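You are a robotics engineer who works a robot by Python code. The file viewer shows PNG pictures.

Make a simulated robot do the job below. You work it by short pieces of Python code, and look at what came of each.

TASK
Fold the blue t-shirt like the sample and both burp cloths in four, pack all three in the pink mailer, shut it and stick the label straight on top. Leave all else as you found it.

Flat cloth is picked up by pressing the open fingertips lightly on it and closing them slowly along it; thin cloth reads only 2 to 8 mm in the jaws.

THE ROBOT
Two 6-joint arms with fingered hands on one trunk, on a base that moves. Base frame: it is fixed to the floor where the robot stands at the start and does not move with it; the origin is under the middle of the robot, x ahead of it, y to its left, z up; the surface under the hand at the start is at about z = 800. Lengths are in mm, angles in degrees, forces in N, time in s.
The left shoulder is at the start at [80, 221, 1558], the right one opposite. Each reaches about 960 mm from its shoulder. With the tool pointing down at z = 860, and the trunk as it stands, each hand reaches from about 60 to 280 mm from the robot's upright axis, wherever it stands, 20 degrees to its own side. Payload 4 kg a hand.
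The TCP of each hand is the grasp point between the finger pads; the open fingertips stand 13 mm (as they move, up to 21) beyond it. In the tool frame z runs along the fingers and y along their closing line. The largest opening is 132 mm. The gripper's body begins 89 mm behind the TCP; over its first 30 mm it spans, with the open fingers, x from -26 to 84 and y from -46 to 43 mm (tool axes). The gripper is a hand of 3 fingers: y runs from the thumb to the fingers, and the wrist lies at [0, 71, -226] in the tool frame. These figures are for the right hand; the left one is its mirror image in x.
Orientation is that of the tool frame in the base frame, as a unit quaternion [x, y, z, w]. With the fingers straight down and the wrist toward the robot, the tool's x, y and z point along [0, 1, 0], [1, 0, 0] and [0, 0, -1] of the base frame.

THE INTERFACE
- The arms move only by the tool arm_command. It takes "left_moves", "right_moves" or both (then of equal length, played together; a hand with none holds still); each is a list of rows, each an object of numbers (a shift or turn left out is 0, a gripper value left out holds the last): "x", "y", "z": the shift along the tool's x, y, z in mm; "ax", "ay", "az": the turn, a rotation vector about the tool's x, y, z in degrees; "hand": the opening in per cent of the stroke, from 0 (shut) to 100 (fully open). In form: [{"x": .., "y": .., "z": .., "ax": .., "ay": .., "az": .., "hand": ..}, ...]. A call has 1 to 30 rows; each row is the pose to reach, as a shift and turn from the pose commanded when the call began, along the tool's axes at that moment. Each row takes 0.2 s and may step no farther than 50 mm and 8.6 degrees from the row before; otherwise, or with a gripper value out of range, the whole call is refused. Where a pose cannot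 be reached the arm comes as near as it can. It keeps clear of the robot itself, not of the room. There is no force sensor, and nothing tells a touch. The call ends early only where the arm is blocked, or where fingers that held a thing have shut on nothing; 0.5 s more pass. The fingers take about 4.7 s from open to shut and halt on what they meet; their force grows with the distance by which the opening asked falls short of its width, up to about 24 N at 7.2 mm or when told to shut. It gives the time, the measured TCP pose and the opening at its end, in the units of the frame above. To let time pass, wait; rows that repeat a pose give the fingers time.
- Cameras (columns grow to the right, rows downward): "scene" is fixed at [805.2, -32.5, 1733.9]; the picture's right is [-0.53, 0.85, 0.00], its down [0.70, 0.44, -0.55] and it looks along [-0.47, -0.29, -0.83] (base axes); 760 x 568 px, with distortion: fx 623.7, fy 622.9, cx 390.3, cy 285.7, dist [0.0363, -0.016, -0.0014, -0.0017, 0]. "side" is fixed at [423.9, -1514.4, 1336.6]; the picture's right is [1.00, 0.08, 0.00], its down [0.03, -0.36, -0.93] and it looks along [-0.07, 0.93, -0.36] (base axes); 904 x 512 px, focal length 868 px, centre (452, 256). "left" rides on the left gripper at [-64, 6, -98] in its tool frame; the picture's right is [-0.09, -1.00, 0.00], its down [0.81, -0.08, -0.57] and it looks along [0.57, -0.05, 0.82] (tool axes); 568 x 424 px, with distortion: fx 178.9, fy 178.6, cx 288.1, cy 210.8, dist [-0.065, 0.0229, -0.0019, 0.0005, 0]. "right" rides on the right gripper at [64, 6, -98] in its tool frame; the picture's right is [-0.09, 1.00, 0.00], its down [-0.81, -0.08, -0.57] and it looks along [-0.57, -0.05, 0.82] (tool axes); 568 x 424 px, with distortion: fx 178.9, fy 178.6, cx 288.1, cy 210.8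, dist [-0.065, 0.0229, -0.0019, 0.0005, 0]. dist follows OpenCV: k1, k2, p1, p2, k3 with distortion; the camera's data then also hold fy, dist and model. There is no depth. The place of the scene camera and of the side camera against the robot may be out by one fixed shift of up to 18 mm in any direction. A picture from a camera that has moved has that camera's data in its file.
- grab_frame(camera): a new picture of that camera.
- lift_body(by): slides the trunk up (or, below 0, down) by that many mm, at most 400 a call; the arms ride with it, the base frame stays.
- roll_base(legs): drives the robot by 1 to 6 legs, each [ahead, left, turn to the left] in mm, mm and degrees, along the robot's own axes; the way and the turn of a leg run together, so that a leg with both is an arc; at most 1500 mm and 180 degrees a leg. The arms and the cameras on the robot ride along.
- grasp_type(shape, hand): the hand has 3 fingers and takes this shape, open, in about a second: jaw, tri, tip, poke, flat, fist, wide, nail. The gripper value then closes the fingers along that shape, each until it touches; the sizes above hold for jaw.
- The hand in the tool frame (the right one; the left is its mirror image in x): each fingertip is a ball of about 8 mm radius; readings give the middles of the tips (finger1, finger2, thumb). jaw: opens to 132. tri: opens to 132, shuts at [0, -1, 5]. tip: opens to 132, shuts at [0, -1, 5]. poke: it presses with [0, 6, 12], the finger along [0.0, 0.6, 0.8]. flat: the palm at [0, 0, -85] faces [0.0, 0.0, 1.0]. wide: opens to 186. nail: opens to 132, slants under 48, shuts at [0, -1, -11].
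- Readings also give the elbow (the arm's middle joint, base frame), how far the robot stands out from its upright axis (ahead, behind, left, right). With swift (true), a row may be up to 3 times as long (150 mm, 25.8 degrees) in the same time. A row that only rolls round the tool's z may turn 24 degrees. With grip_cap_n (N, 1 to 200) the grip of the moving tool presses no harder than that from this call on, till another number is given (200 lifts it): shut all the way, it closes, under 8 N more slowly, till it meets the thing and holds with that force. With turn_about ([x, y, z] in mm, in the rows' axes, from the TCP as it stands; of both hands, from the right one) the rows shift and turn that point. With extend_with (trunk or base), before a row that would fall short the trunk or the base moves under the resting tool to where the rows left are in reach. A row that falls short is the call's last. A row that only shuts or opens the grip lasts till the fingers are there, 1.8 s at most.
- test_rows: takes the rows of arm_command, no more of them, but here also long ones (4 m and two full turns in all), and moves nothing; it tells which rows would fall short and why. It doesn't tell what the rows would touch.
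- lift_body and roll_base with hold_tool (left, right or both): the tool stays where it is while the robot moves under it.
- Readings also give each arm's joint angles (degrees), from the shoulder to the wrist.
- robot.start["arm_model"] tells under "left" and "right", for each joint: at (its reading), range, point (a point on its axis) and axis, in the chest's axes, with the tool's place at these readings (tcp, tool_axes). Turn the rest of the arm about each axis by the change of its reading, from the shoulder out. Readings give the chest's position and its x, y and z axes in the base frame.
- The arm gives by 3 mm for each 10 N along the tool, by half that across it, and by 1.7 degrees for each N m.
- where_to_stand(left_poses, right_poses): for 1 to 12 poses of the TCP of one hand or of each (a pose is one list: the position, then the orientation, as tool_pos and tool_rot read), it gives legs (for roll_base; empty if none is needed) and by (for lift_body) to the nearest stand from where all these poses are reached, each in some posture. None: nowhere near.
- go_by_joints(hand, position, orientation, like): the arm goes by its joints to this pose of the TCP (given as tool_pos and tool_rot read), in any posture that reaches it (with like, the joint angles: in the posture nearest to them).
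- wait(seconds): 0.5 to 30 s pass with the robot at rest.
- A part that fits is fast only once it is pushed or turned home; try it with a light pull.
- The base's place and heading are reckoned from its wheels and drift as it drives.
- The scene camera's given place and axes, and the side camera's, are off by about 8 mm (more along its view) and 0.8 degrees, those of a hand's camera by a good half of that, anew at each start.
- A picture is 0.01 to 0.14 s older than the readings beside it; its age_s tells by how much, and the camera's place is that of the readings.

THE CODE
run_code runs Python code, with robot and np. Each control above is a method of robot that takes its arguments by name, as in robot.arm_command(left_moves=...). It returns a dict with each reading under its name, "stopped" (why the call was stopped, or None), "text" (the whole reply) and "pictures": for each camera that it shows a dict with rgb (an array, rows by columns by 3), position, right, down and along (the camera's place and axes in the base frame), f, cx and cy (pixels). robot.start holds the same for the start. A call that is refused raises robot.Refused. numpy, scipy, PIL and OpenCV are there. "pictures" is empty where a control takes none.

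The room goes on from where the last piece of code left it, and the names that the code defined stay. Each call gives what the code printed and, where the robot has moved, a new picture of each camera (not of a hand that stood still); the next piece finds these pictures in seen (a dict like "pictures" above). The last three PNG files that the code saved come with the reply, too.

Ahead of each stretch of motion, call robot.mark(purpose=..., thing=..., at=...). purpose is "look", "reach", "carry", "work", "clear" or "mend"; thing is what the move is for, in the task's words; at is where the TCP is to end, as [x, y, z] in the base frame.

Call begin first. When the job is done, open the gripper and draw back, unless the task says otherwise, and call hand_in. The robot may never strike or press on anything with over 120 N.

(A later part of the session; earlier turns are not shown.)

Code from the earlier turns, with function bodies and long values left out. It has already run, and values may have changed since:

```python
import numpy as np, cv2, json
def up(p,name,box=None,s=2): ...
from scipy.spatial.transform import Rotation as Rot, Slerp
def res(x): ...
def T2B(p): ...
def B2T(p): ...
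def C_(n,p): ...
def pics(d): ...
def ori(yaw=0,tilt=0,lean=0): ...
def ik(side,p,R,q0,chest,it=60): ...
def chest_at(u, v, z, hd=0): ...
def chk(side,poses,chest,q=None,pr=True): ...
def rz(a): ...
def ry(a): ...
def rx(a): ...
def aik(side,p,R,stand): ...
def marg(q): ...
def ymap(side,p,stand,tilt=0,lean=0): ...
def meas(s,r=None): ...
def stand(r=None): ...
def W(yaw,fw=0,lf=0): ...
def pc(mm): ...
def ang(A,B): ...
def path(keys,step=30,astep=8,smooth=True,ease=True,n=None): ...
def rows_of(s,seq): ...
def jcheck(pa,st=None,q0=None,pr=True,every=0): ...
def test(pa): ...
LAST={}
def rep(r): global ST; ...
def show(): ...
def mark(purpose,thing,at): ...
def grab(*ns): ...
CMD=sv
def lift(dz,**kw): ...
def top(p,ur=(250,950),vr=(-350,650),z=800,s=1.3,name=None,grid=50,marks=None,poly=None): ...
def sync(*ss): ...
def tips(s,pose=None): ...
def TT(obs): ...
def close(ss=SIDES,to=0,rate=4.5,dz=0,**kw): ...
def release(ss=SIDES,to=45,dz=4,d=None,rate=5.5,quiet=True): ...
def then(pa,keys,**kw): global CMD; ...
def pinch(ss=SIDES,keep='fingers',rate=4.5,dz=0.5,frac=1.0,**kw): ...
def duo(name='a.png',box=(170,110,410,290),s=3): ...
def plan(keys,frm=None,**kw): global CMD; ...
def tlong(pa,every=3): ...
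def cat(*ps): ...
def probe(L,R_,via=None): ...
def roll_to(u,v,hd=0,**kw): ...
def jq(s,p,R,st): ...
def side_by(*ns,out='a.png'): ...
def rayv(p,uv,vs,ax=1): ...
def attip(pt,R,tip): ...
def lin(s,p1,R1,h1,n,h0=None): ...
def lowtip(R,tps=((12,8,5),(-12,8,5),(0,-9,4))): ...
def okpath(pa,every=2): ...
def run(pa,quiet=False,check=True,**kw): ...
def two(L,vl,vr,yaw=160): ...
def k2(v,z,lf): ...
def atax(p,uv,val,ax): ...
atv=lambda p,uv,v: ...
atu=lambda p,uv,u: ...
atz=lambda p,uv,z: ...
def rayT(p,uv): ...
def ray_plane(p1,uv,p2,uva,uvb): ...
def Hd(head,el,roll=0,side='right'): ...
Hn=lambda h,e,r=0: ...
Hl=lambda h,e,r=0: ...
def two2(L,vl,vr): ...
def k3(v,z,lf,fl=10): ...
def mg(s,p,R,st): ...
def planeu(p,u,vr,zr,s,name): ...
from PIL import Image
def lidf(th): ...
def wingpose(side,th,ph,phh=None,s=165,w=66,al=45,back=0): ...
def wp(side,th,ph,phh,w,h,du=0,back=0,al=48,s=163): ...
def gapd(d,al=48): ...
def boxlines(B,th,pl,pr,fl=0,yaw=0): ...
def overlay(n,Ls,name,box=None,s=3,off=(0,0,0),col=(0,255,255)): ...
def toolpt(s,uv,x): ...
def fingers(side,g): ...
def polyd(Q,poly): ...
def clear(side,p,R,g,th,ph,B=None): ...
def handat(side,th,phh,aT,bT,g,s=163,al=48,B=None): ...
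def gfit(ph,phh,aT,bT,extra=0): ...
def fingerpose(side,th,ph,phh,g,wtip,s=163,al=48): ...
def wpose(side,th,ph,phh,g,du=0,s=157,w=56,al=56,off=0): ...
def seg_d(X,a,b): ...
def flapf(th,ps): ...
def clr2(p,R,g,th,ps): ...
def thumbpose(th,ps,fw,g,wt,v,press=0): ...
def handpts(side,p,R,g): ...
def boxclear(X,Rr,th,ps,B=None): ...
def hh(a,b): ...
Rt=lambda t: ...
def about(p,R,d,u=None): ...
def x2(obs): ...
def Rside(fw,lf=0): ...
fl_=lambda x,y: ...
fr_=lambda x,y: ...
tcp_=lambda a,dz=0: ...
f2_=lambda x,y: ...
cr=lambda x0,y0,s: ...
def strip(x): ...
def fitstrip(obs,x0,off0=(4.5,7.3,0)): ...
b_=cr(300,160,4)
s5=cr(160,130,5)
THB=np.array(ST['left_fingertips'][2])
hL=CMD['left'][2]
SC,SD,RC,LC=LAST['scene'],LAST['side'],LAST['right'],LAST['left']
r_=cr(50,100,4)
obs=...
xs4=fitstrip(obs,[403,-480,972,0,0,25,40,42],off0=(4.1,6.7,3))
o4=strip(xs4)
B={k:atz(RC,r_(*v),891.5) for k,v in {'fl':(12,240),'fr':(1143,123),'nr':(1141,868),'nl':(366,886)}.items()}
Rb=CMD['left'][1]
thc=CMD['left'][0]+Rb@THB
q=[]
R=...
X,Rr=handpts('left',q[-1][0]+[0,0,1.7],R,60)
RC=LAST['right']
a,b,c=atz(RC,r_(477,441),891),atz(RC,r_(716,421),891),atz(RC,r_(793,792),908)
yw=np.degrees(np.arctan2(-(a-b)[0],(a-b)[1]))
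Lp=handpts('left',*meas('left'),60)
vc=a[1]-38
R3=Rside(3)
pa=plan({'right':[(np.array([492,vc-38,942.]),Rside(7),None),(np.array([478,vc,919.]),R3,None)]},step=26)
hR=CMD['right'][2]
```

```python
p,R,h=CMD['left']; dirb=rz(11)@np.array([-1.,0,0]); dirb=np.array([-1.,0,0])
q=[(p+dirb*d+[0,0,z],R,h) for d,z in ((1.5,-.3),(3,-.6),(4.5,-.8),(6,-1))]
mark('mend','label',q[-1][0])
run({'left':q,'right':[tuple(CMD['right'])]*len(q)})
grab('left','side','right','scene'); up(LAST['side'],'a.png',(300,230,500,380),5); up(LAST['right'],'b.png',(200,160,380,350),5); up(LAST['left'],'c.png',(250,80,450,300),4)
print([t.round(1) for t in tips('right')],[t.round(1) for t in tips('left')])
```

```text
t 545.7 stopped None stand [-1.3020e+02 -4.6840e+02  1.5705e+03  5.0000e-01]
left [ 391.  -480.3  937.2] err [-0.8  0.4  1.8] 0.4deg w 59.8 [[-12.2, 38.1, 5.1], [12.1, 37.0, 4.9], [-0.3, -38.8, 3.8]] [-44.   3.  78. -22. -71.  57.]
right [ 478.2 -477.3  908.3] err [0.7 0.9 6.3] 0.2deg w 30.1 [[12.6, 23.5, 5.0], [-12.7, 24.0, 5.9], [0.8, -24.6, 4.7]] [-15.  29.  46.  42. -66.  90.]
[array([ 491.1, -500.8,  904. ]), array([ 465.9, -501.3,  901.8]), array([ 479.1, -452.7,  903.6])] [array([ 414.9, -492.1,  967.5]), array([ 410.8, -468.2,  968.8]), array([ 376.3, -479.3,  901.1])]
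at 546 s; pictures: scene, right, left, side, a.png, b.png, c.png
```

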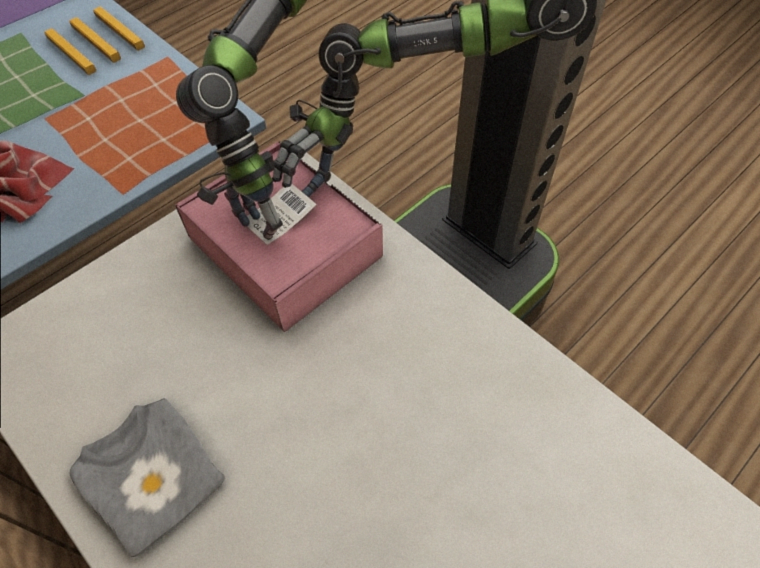

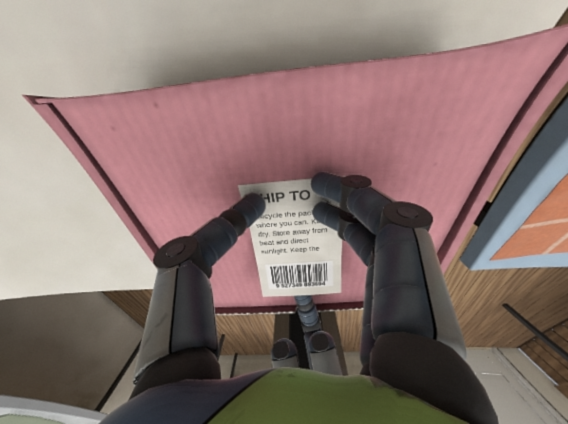

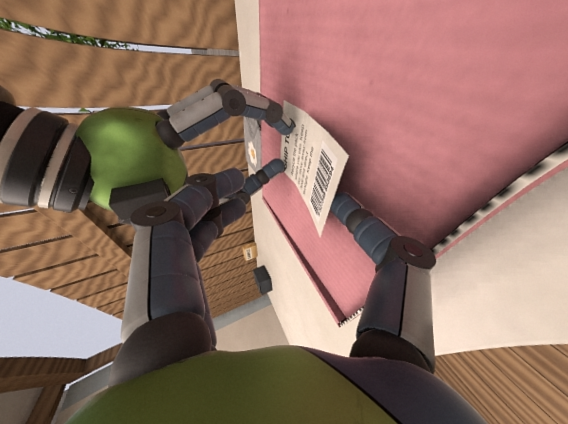

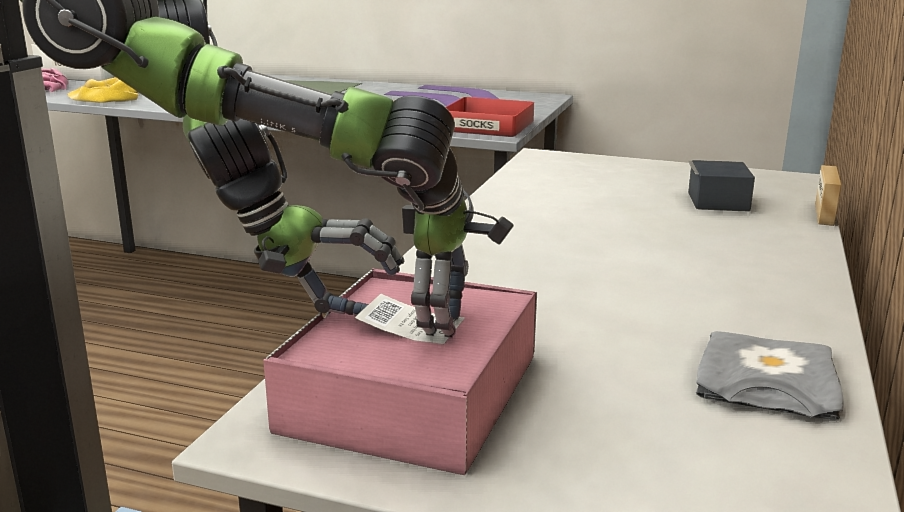

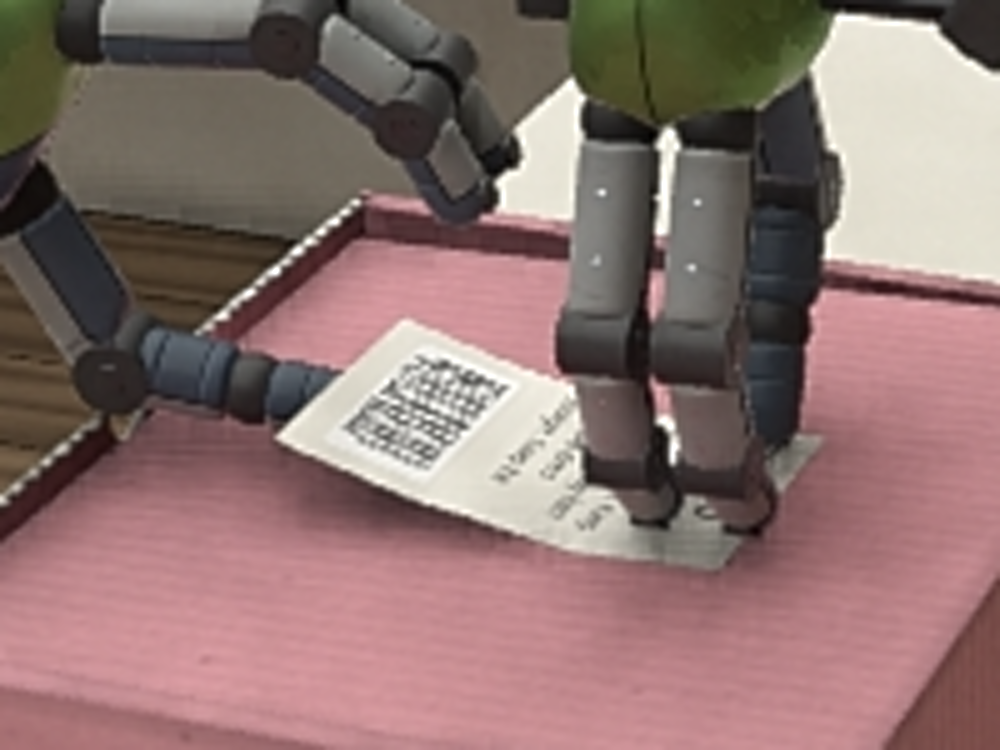

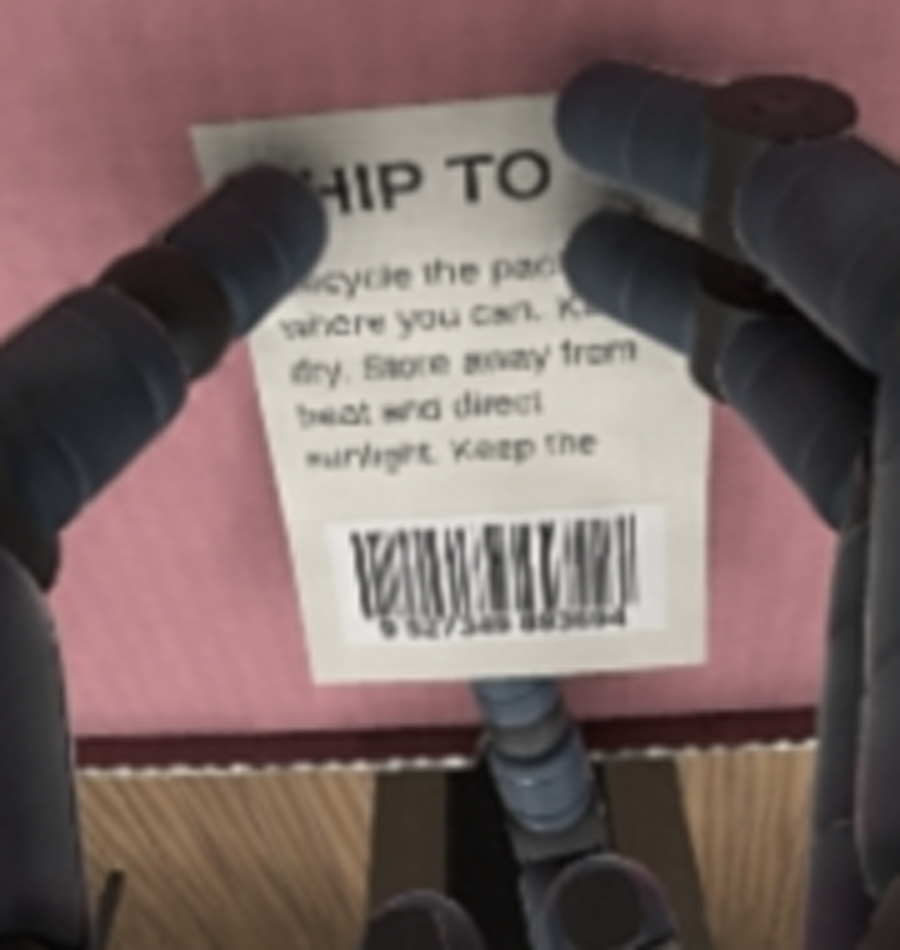

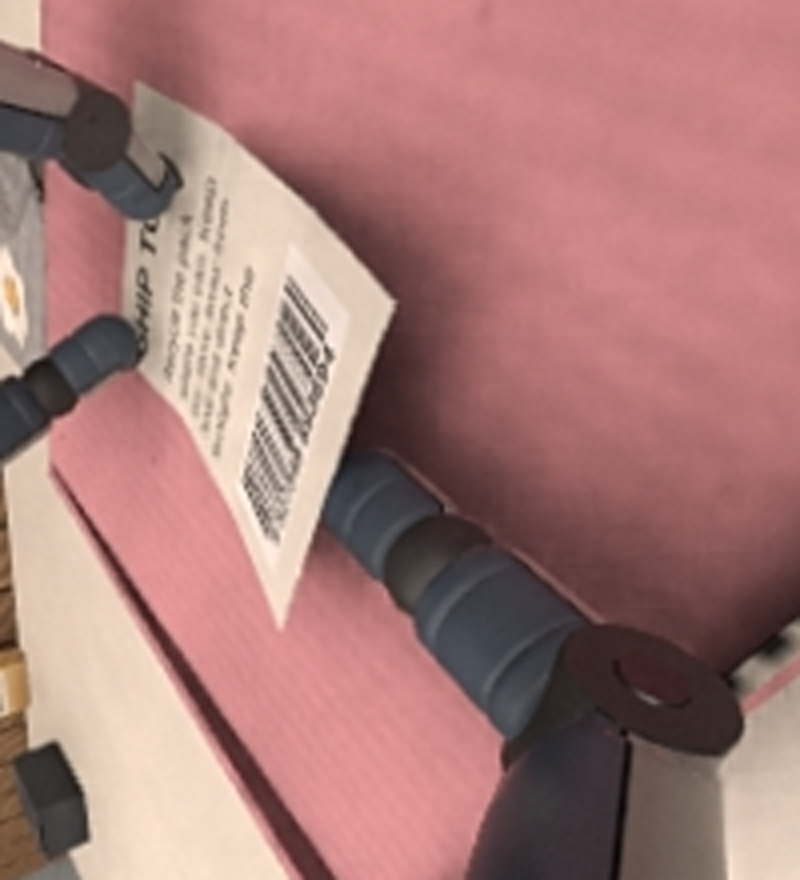

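```python
p,R,h=CMD['left']
q=[(p+dirb*d+[0,0,z],R,h) for d,z in ((2.5,0),(6,0),(10,.5),(14,1.5),(17,2.5))]
mark('clear','label',q[-1][0])
run({'left':q,'right':[tuple(CMD['right'])]*len(q)})
grab('left','side','right','scene'); up(LAST['side'],'a.png',(300,230,500,380),5); up(LAST['right'],'b.png',(200,160,380,350),5); up(LAST['left'],'c.png',(250,80,450,300),4)
```

```text
t 547.1 stopped None stand [-1.3020e+02 -4.6840e+02  1.5704e+03  5.0000e-01]
left [ 373.9 -481.   940.2] err [-0.9 -0.3  2.3] 0.4deg w 59.5 [[-12.2, 38.1, 5.1], [12.1, 37.0, 4.9], [-0.4, -39.8, 5.2]] [-46.   1.  80. -22. -73.  58.]
right [ 478.2 -477.5  908. ] err [0.7 0.7 6. ] 0.2deg w 31.6 [[12.6, 23.5, 5.0], [-11.7, 23.9, 5.5], [0.8, -24.6, 4.7]] [-15.  29.  46.  42. -66.  90.]
at 547 s; pictures: scene, left, side, a.png, b.png, c.png
```

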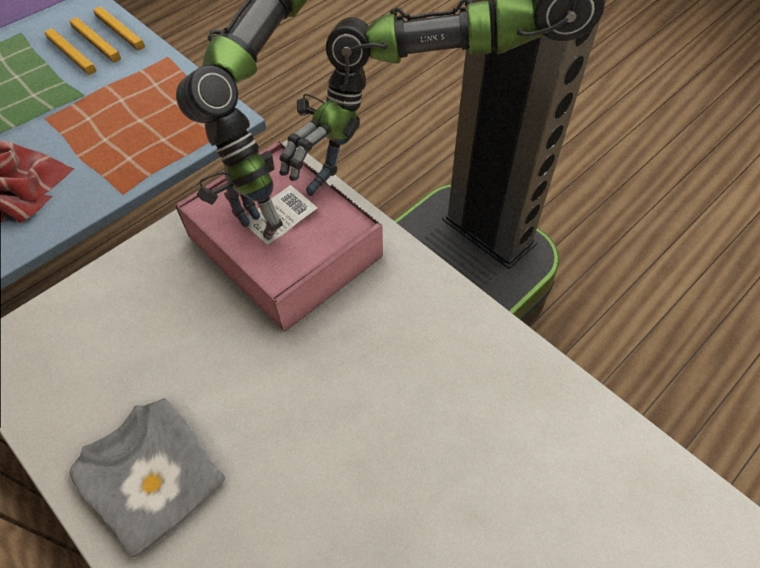

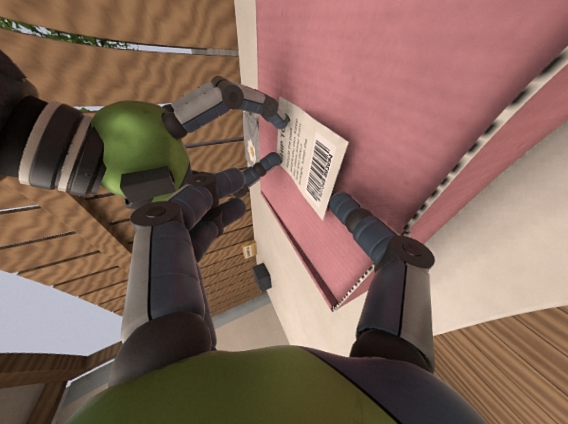

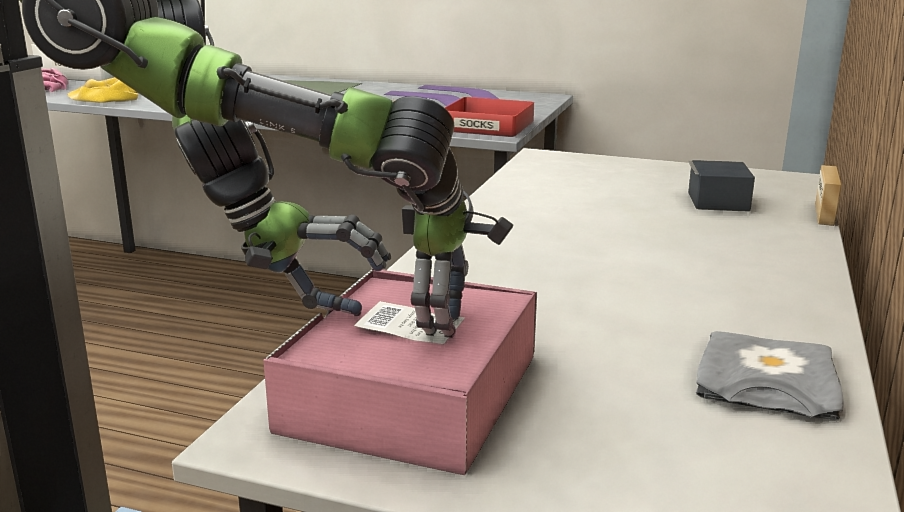

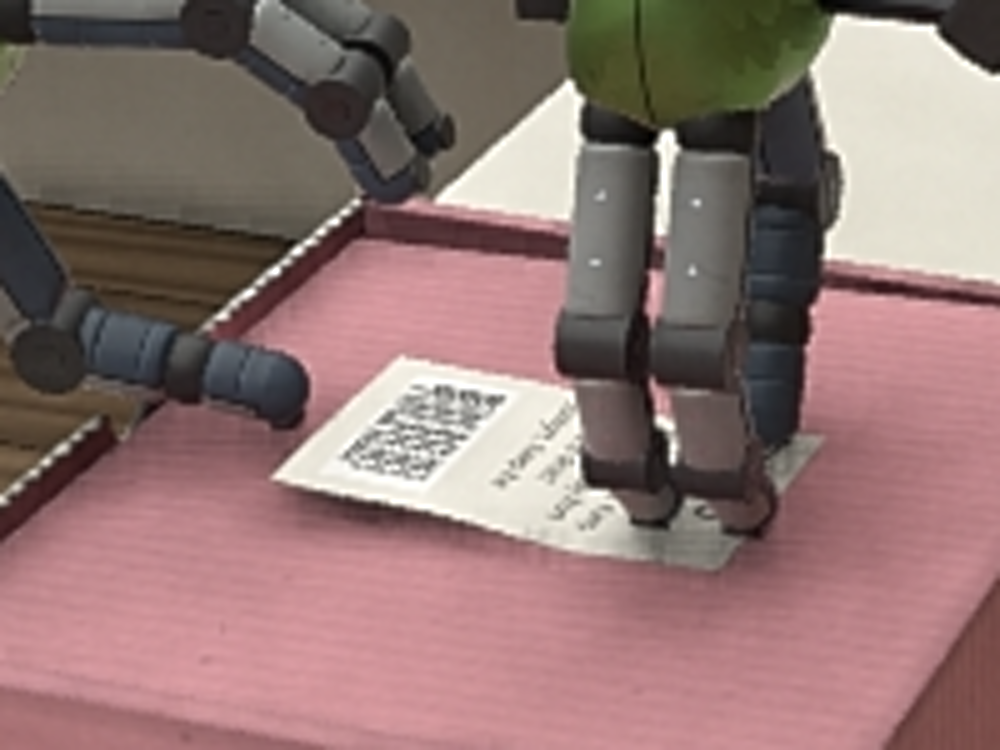

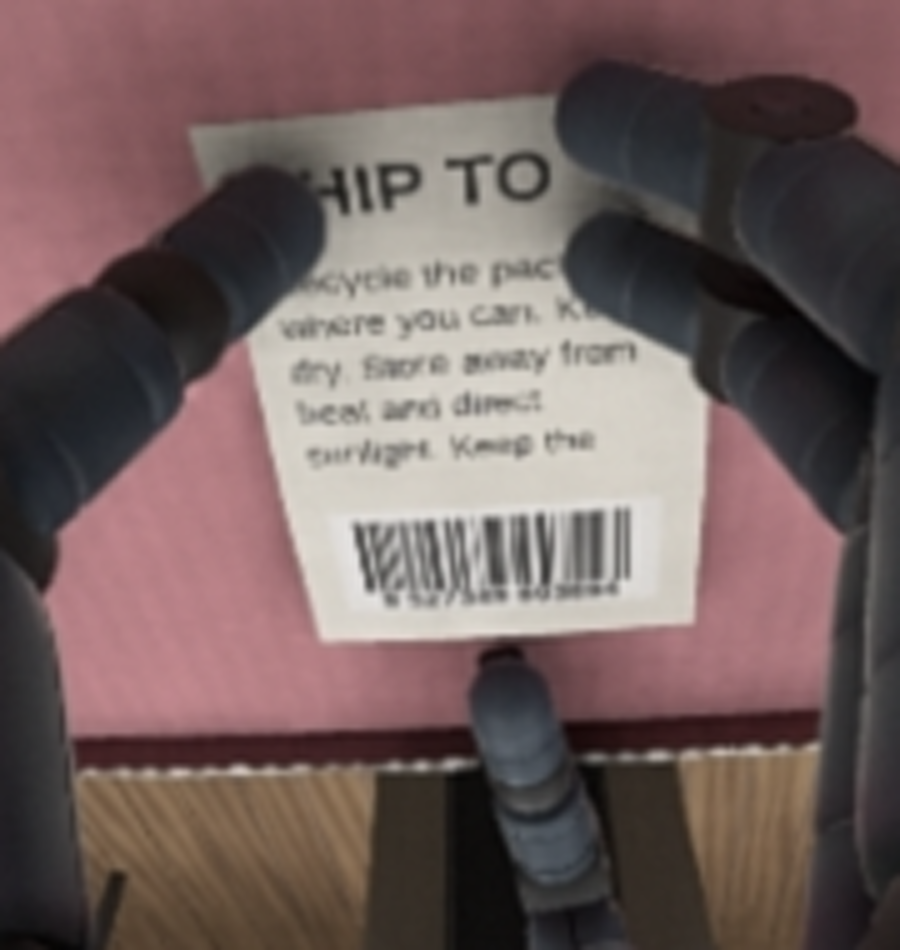

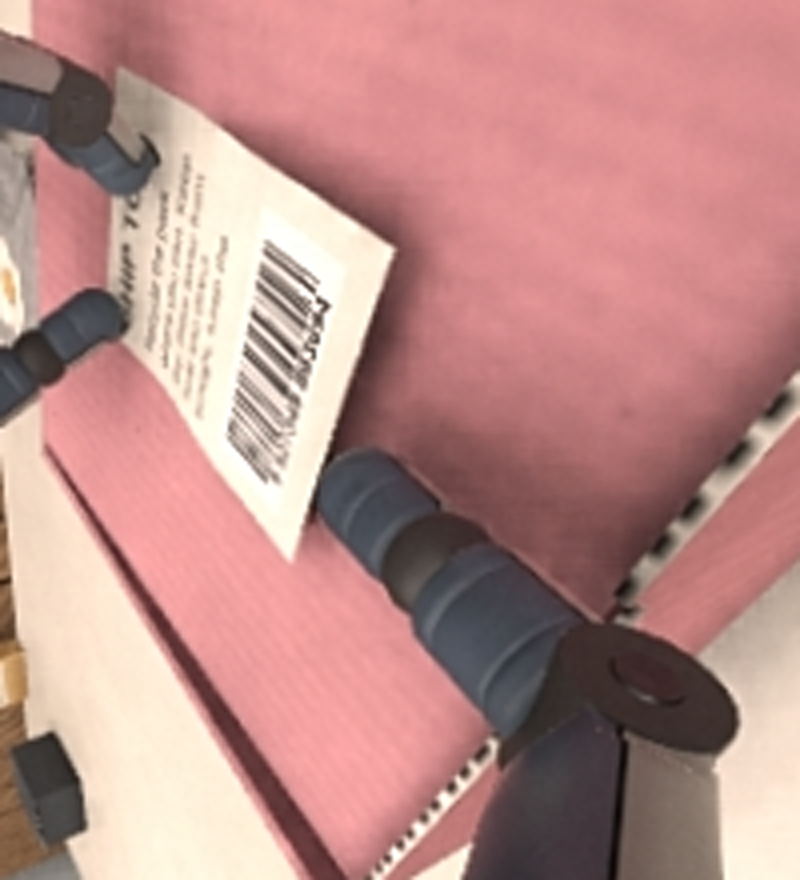

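```python
p,R,h=CMD['left']; Rend=W(0,55,0)
ql=plan({'left':[(p+[-3,4,22],R,h),(p+[0,70,58],Slerp([0,1],Rot.from_matrix([R,Rend]))([.4]).as_matrix()[0],pc(72)),(np.array([420,-235,1020.]),Rend,pc(100))]},step=32)['left']
pr,R3,hR=CMD['right']; print(len(ql))
seq=[(477.5,902),(477.5,906),(476,914),(468,920),(455,921),(442,918),(435,911),(434,905),(434,901.8),(434,900.6),(434,900.6),(434,905),(428,914),(414,918),(401,915),(395,908),(394.5,903),(394.5,900.3),(394.5,899.3),(394.5,899.3)]
qr=[(np.array([u,pr[1],z]),R3,hR) for u,z in seq]
while len(ql)<len(qr): ql.append(ql[-1])
pa={'left':ql,'right':qr}
print([hh(handpts('left',a[0],a[1],a[2]*1.32),handpts('right',b[0],b[1],32)) for a,b in zip(ql,qr)]); jcheck(pa)
mark('work','label',qr[-1][0])
run(pa)
grab('left','side','right','scene'); up(LAST['side'],'a.png',(300,230,500,380),5); up(LAST['right'],'b.png',(160,40,400,300),4)
print([t.round(1) for t in tips('right')])
```

```text
10
[25, 16, 25, 38, 53, 77, 95, 113, 135, 147, 147, 145, 140, 134, 130, 131, 132, 133, 134, 134]
left 20 rows; reach margin 135 joint margin 32 (row 9) max jump 8 end [  2.  -9. 107.   1. -84.  -2.]
right 20 rows; reach margin 29 joint margin 43 (row 0) max jump 5 end [-17.  12.  69.  40. -70.  97.]
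t 552.1 stopped None stand [-1.3020e+02 -4.6840e+02  1.5705e+03  5.0000e-01]
left [ 420.3 -235.1 1021.2] err [ 0.3 -0.1  1.2] 0.4deg w 100.1 [[-12.0, 57.5, 5.5], [12.0, 56.3, 6.6], [-0.6, -58.6, 3.7]] [  2.  -8. 107.   1. -84.  -3.]
right [ 395.5 -477.6  904.9] err [1.  0.6 5.6] 0.2deg w 31.3 [[12.6, 23.5, 5.0], [-11.7, 23.9, 5.5], [0.8, -24.6, 4.7]] [-18.  13.  70.  40. -70.  97.]
[array([ 408.4, -501.1,  900.6]), array([ 384.2, -501.6,  898.8]), array([ 396.4, -453. ,  900.3])]
at 552 s; pictures: scene, right, left, side, a.png, b.png
```

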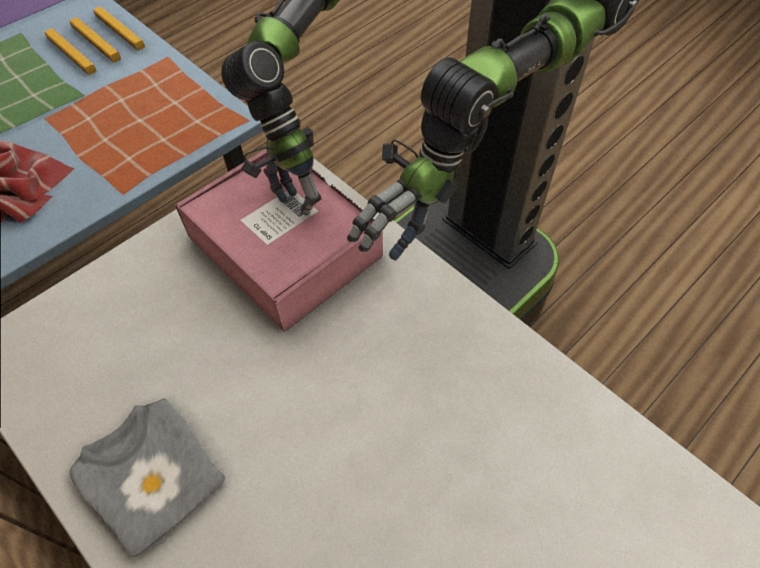

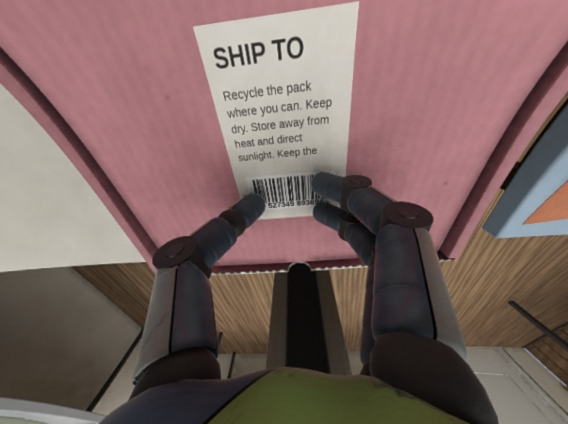

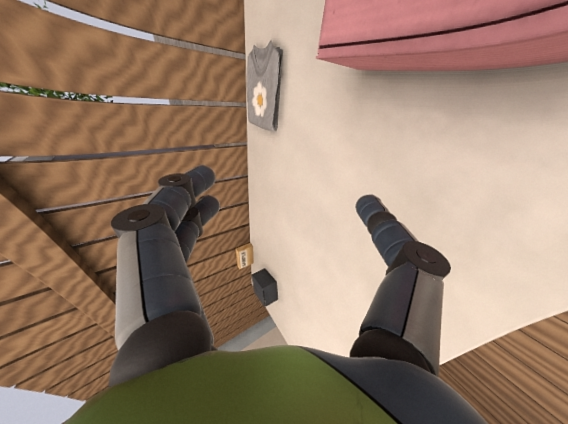

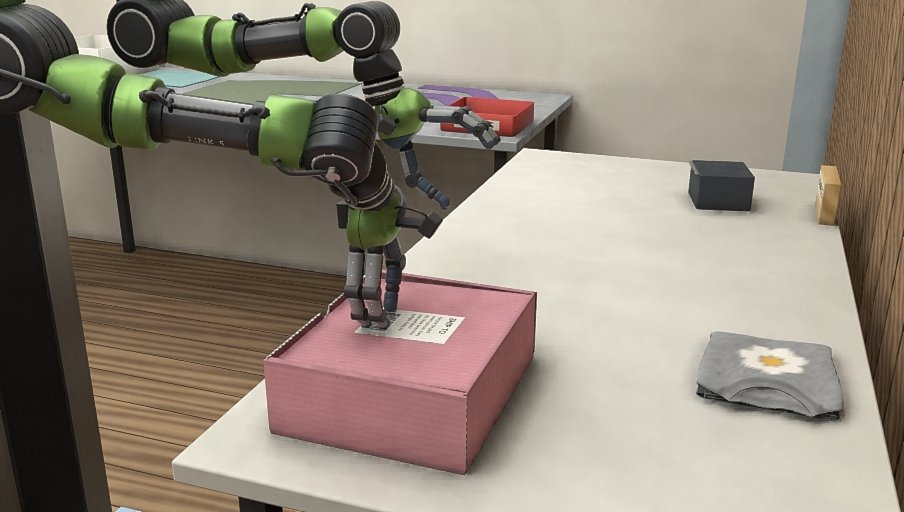

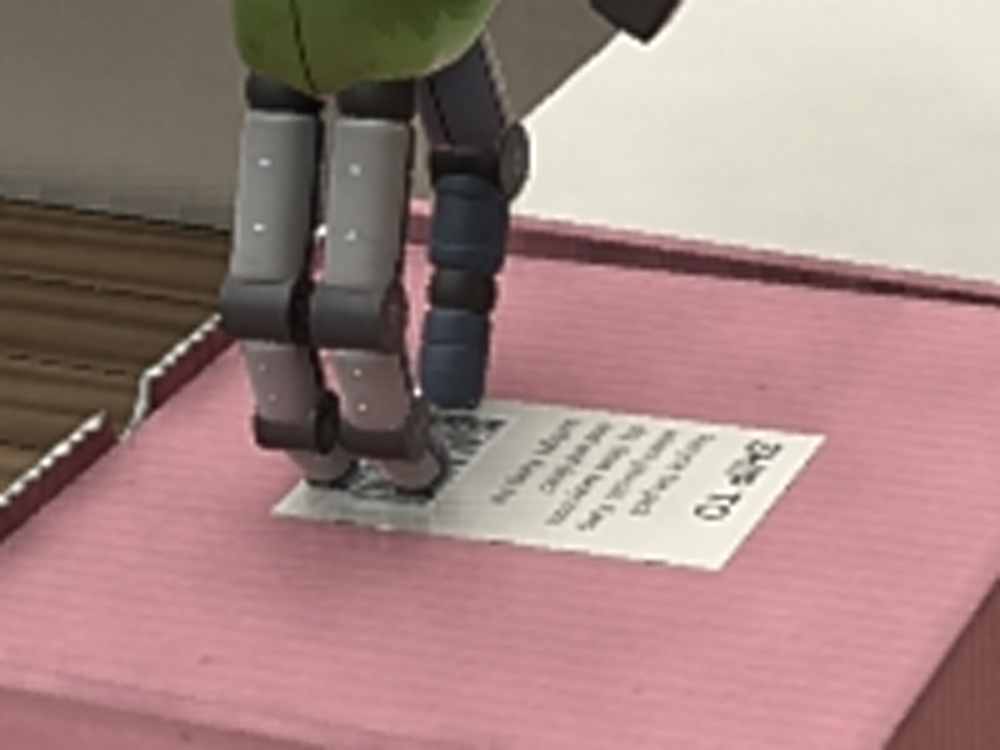

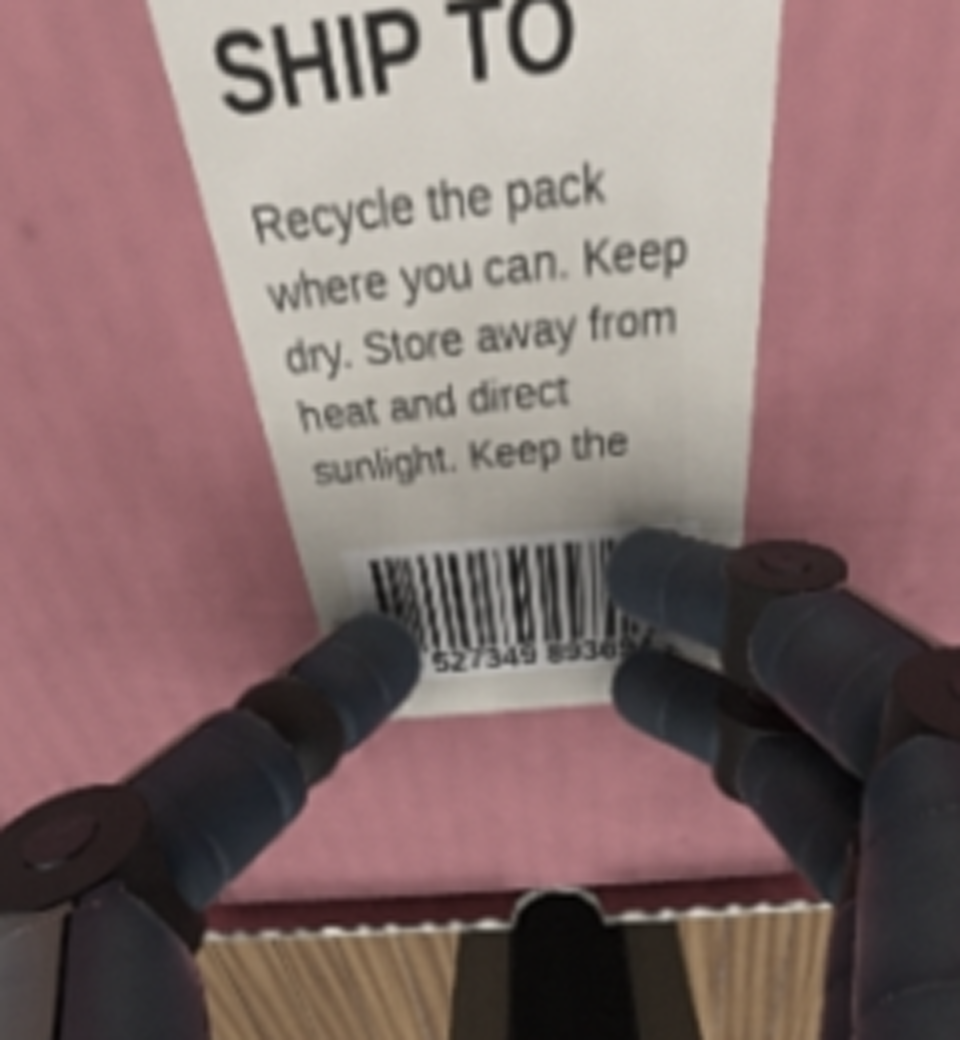

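```python
pr=CMD['right'][0]
pa=plan({'right':[(pr+[0,0,16],R3,hR),(pr+[4,-14,62],Rside(12),pc(48))]},step=18)
mark('clear','label',pa['right'][-1][0])
run(pa)
grab('side','right','scene'); up(LAST['side'],'a.png',(250,230,560,480),4); up(LAST['right'],'b.png',(60,20,480,320),3); up(LAST['scene'],'c.png',(160,130,400,340),5)
```

```text
t 553.6 stopped None stand [-1.3020e+02 -4.6840e+02  1.5704e+03  5.0000e-01]
left [ 420.9 -235.2 1021.2] err [ 0.9 -0.2  1.2] 0.4deg w 100.1 [[-12.0, 57.5, 5.5], [12.0, 56.3, 6.6], [-0.6, -58.6, 3.7]] [  2.  -8. 107.   1. -84.  -3.]
right [ 398.3 -492.3  961.9] err [-0.2 -0.1  0.6] 0.4deg w 46.5 [[12.0, 31.7, 4.8], [-12.5, 31.5, 6.2], [0.3, -32.3, 4.5]] [-17.   6.  88.  36. -72.  98.]
at 554 s; pictures: scene, right, side, a.png, b.png, c.png
```

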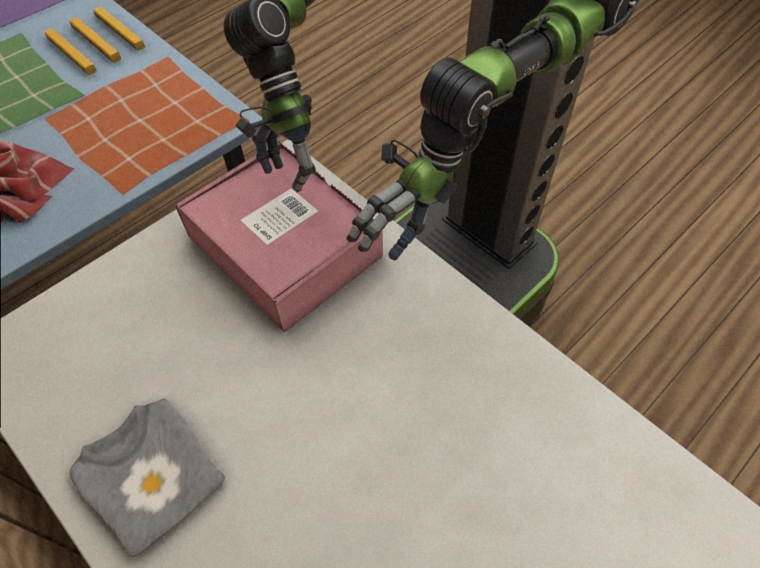

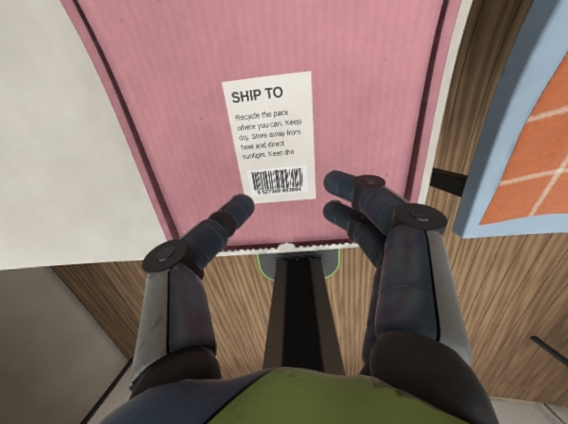

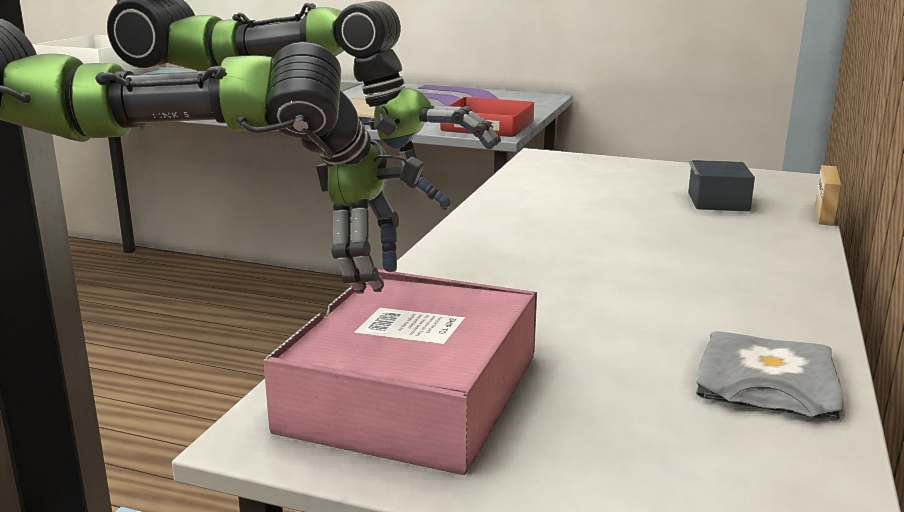

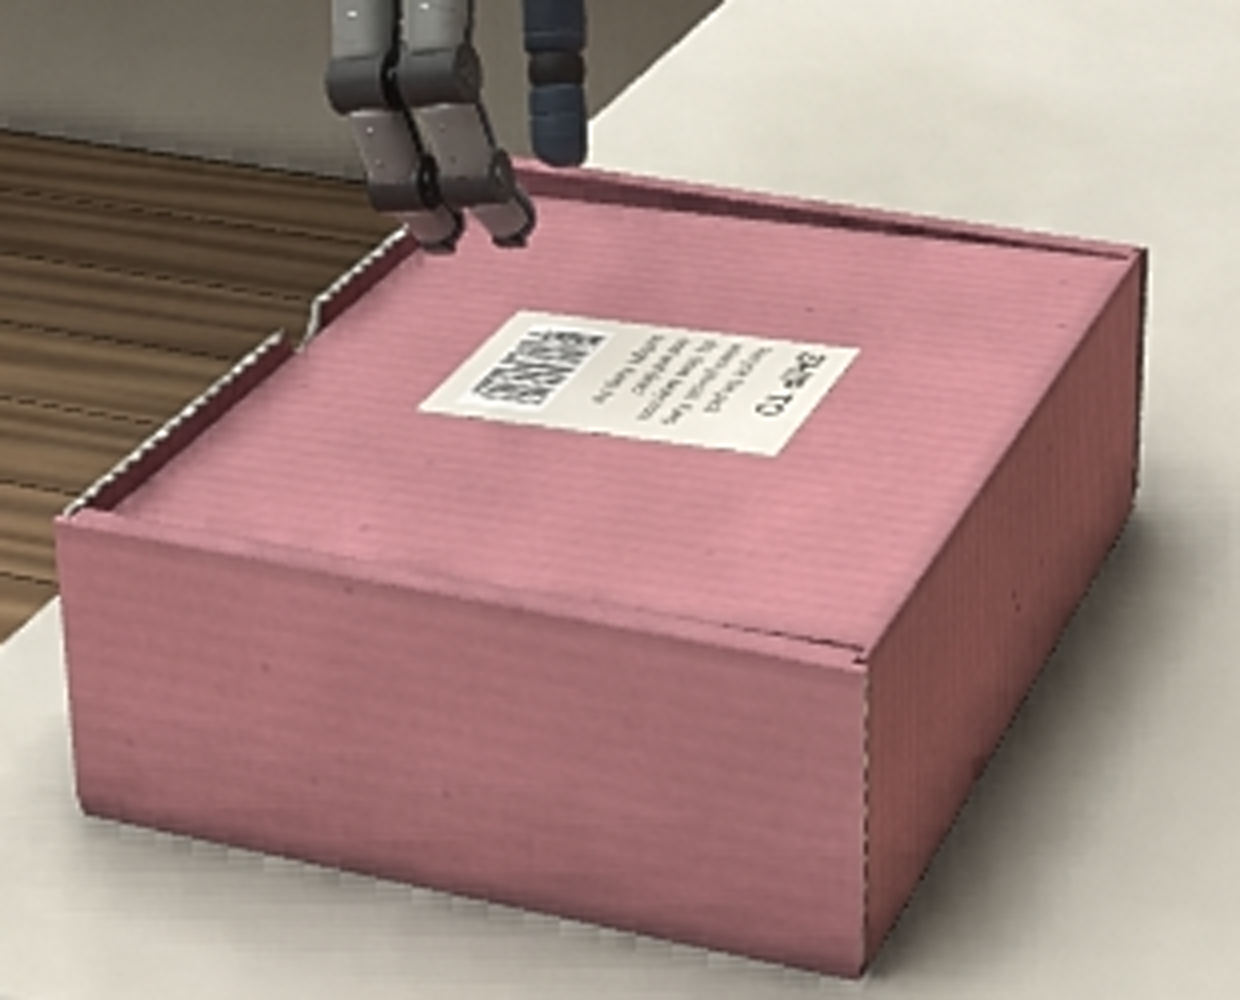

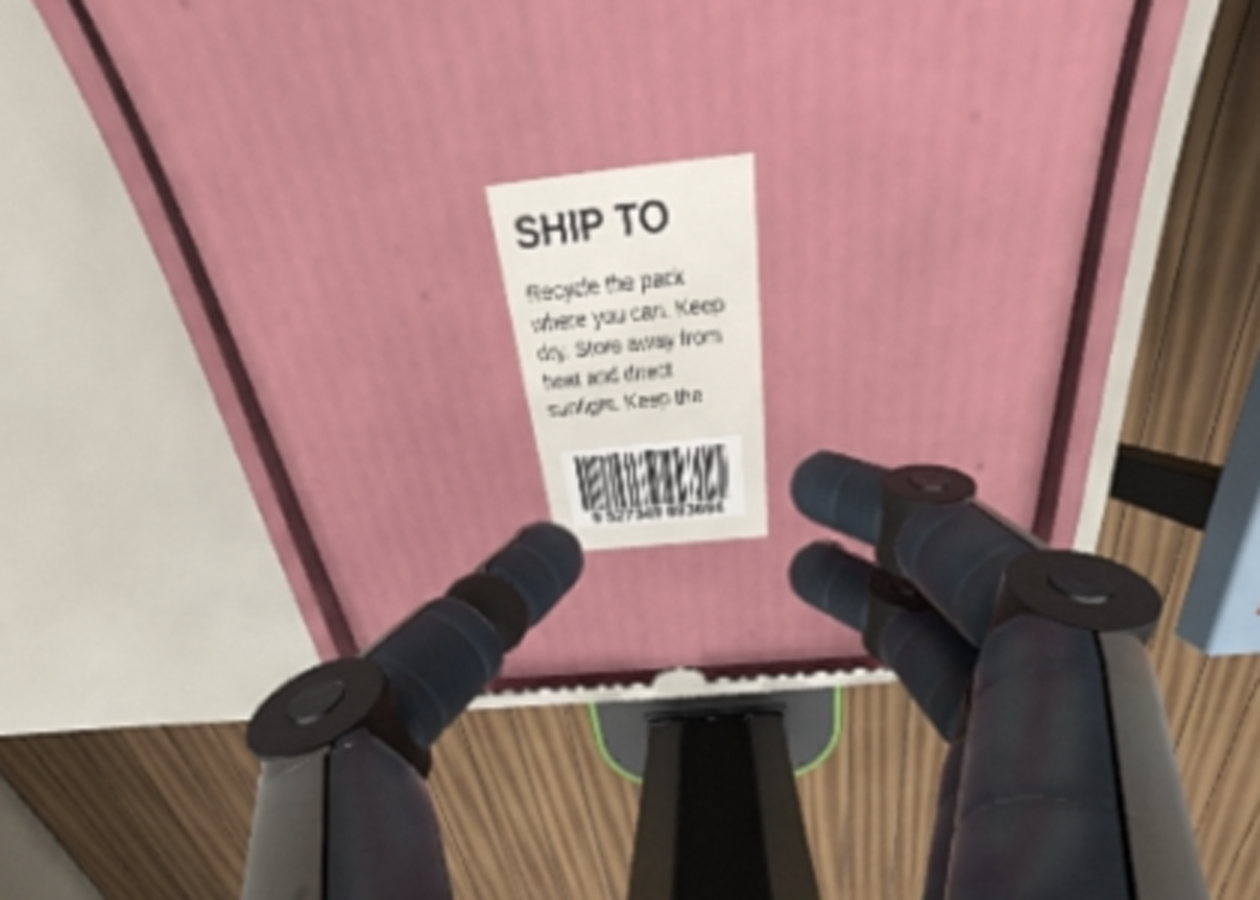

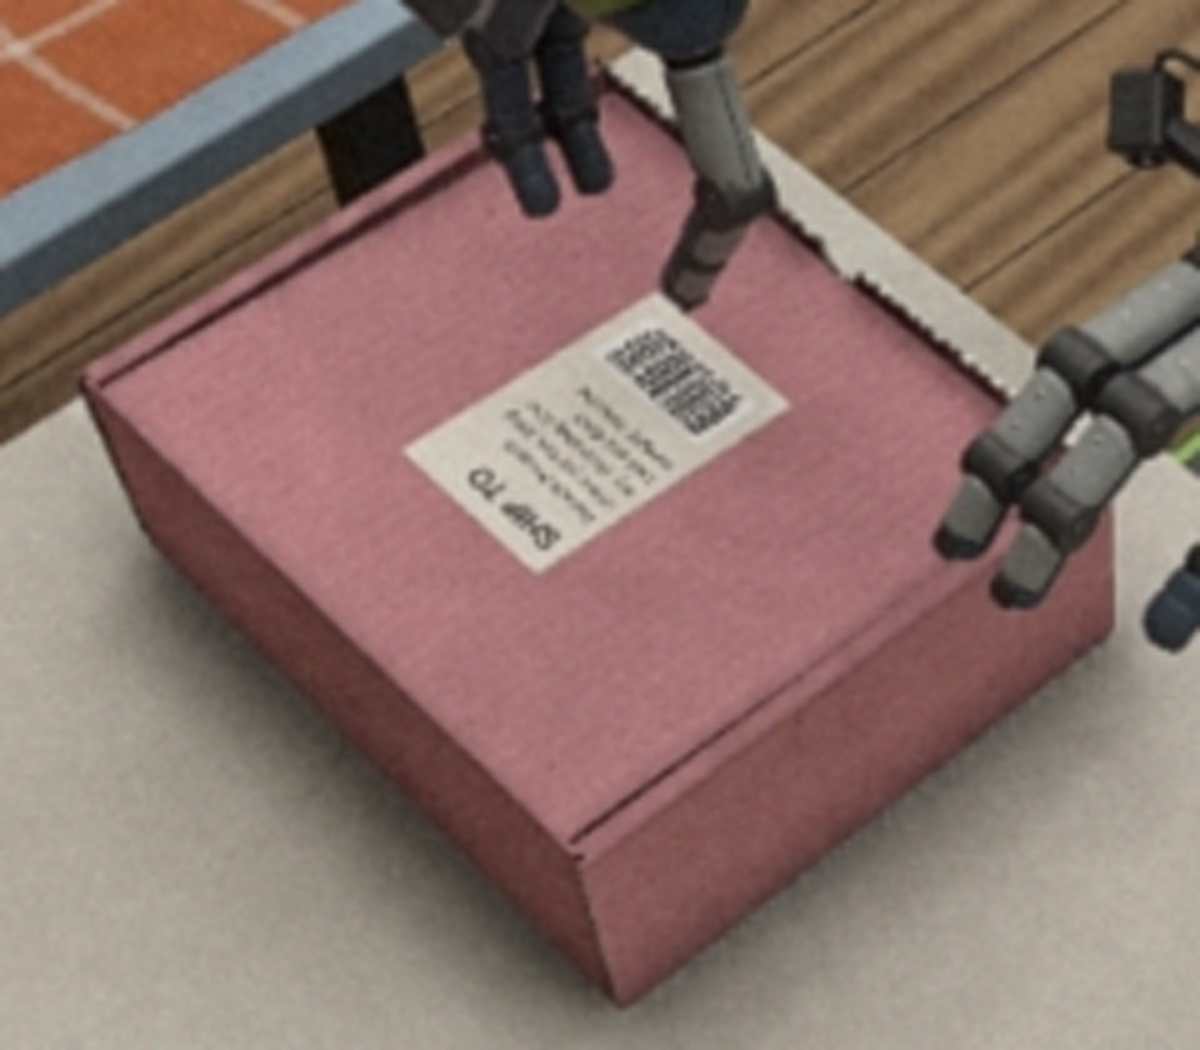

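```python
pa=plan({'right':[(np.array([400,-560,1010.]),Rside(24),pc(72)),(np.array([400,-660,1050.]),Rside(38),pc(100))]},step=20)
jcheck(pa)
mark('clear','pink mailer',pa['right'][-1][0])
run(pa)
grab('left','side','right','scene'); SC=LAST['scene']
Lb={k:atz(SC,s5(*v),z) for k,v,z in (('fr',(402,451),891),('fl',(538,575),891),('nl',(792,406),887),('nr',(656,292),887))}
Bb={k:atz(SC,s5(*v),891) for k,v in {'fr':(78,378),'fl':(585,858),'nr':(597,60),'nl':(1113,476)}.items()}
for B_ in (Lb,Bb):
    a=(B_['fl']+B_['fr']-B_['nl']-B_['nr']); b=(B_['fl']+B_['nl']-B_['fr']-B_['nr']); print(np.mean(list(B_.values()),0).round(1),np.degrees(np.arctan2(a[1],a[0])).round(2),np.degrees(np.arctan2(-b[0],b[1])).round(2))
s0=robot.start['pictures']
Image.fromarray(np.vstack([s0['side']['rgb'],LAST['side']['rgb']])).save('a.png'); Image.fromarray(np.hstack([s0['scene']['rgb'],SC['rgb']])).save('b.png')
top(SC,(280,600),(-660,-310),890,3,'c.png')
```

```text
right 11 rows; reach margin 159 joint margin 35 (row 10) max jump 4 end [  8. -11. 112.  46. -76.  67.]
t 556.3 stopped None stand [-1.3020e+02 -4.6840e+02  1.5704e+03  5.0000e-01]
left [ 420.8 -235.5 1021.1] err [ 0.8 -0.5  1.1] 0.4deg w 100.1 [[-12.0, 57.5, 5.5], [12.0, 56.3, 6.6], [-0.6, -58.6, 3.7]] [  2.  -8. 107.   1. -84.  -3.]
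right [ 400.2 -660.6 1050.5] err [ 0.2 -0.6  0.5] 0.4deg w 102.0 [[12.4, 57.6, 5.2], [-11.5, 58.8, 6.0], [0.3, -58.2, 4.6]] [  8. -10. 112.  46. -76.  67.]
[ 431.1 -484.8  889. ] -0.2 -0.34
[ 432.7 -486.3  891. ] -0.88 -0.28
at 556 s; pictures: scene, right, side, a.png, b.png, c.png
```

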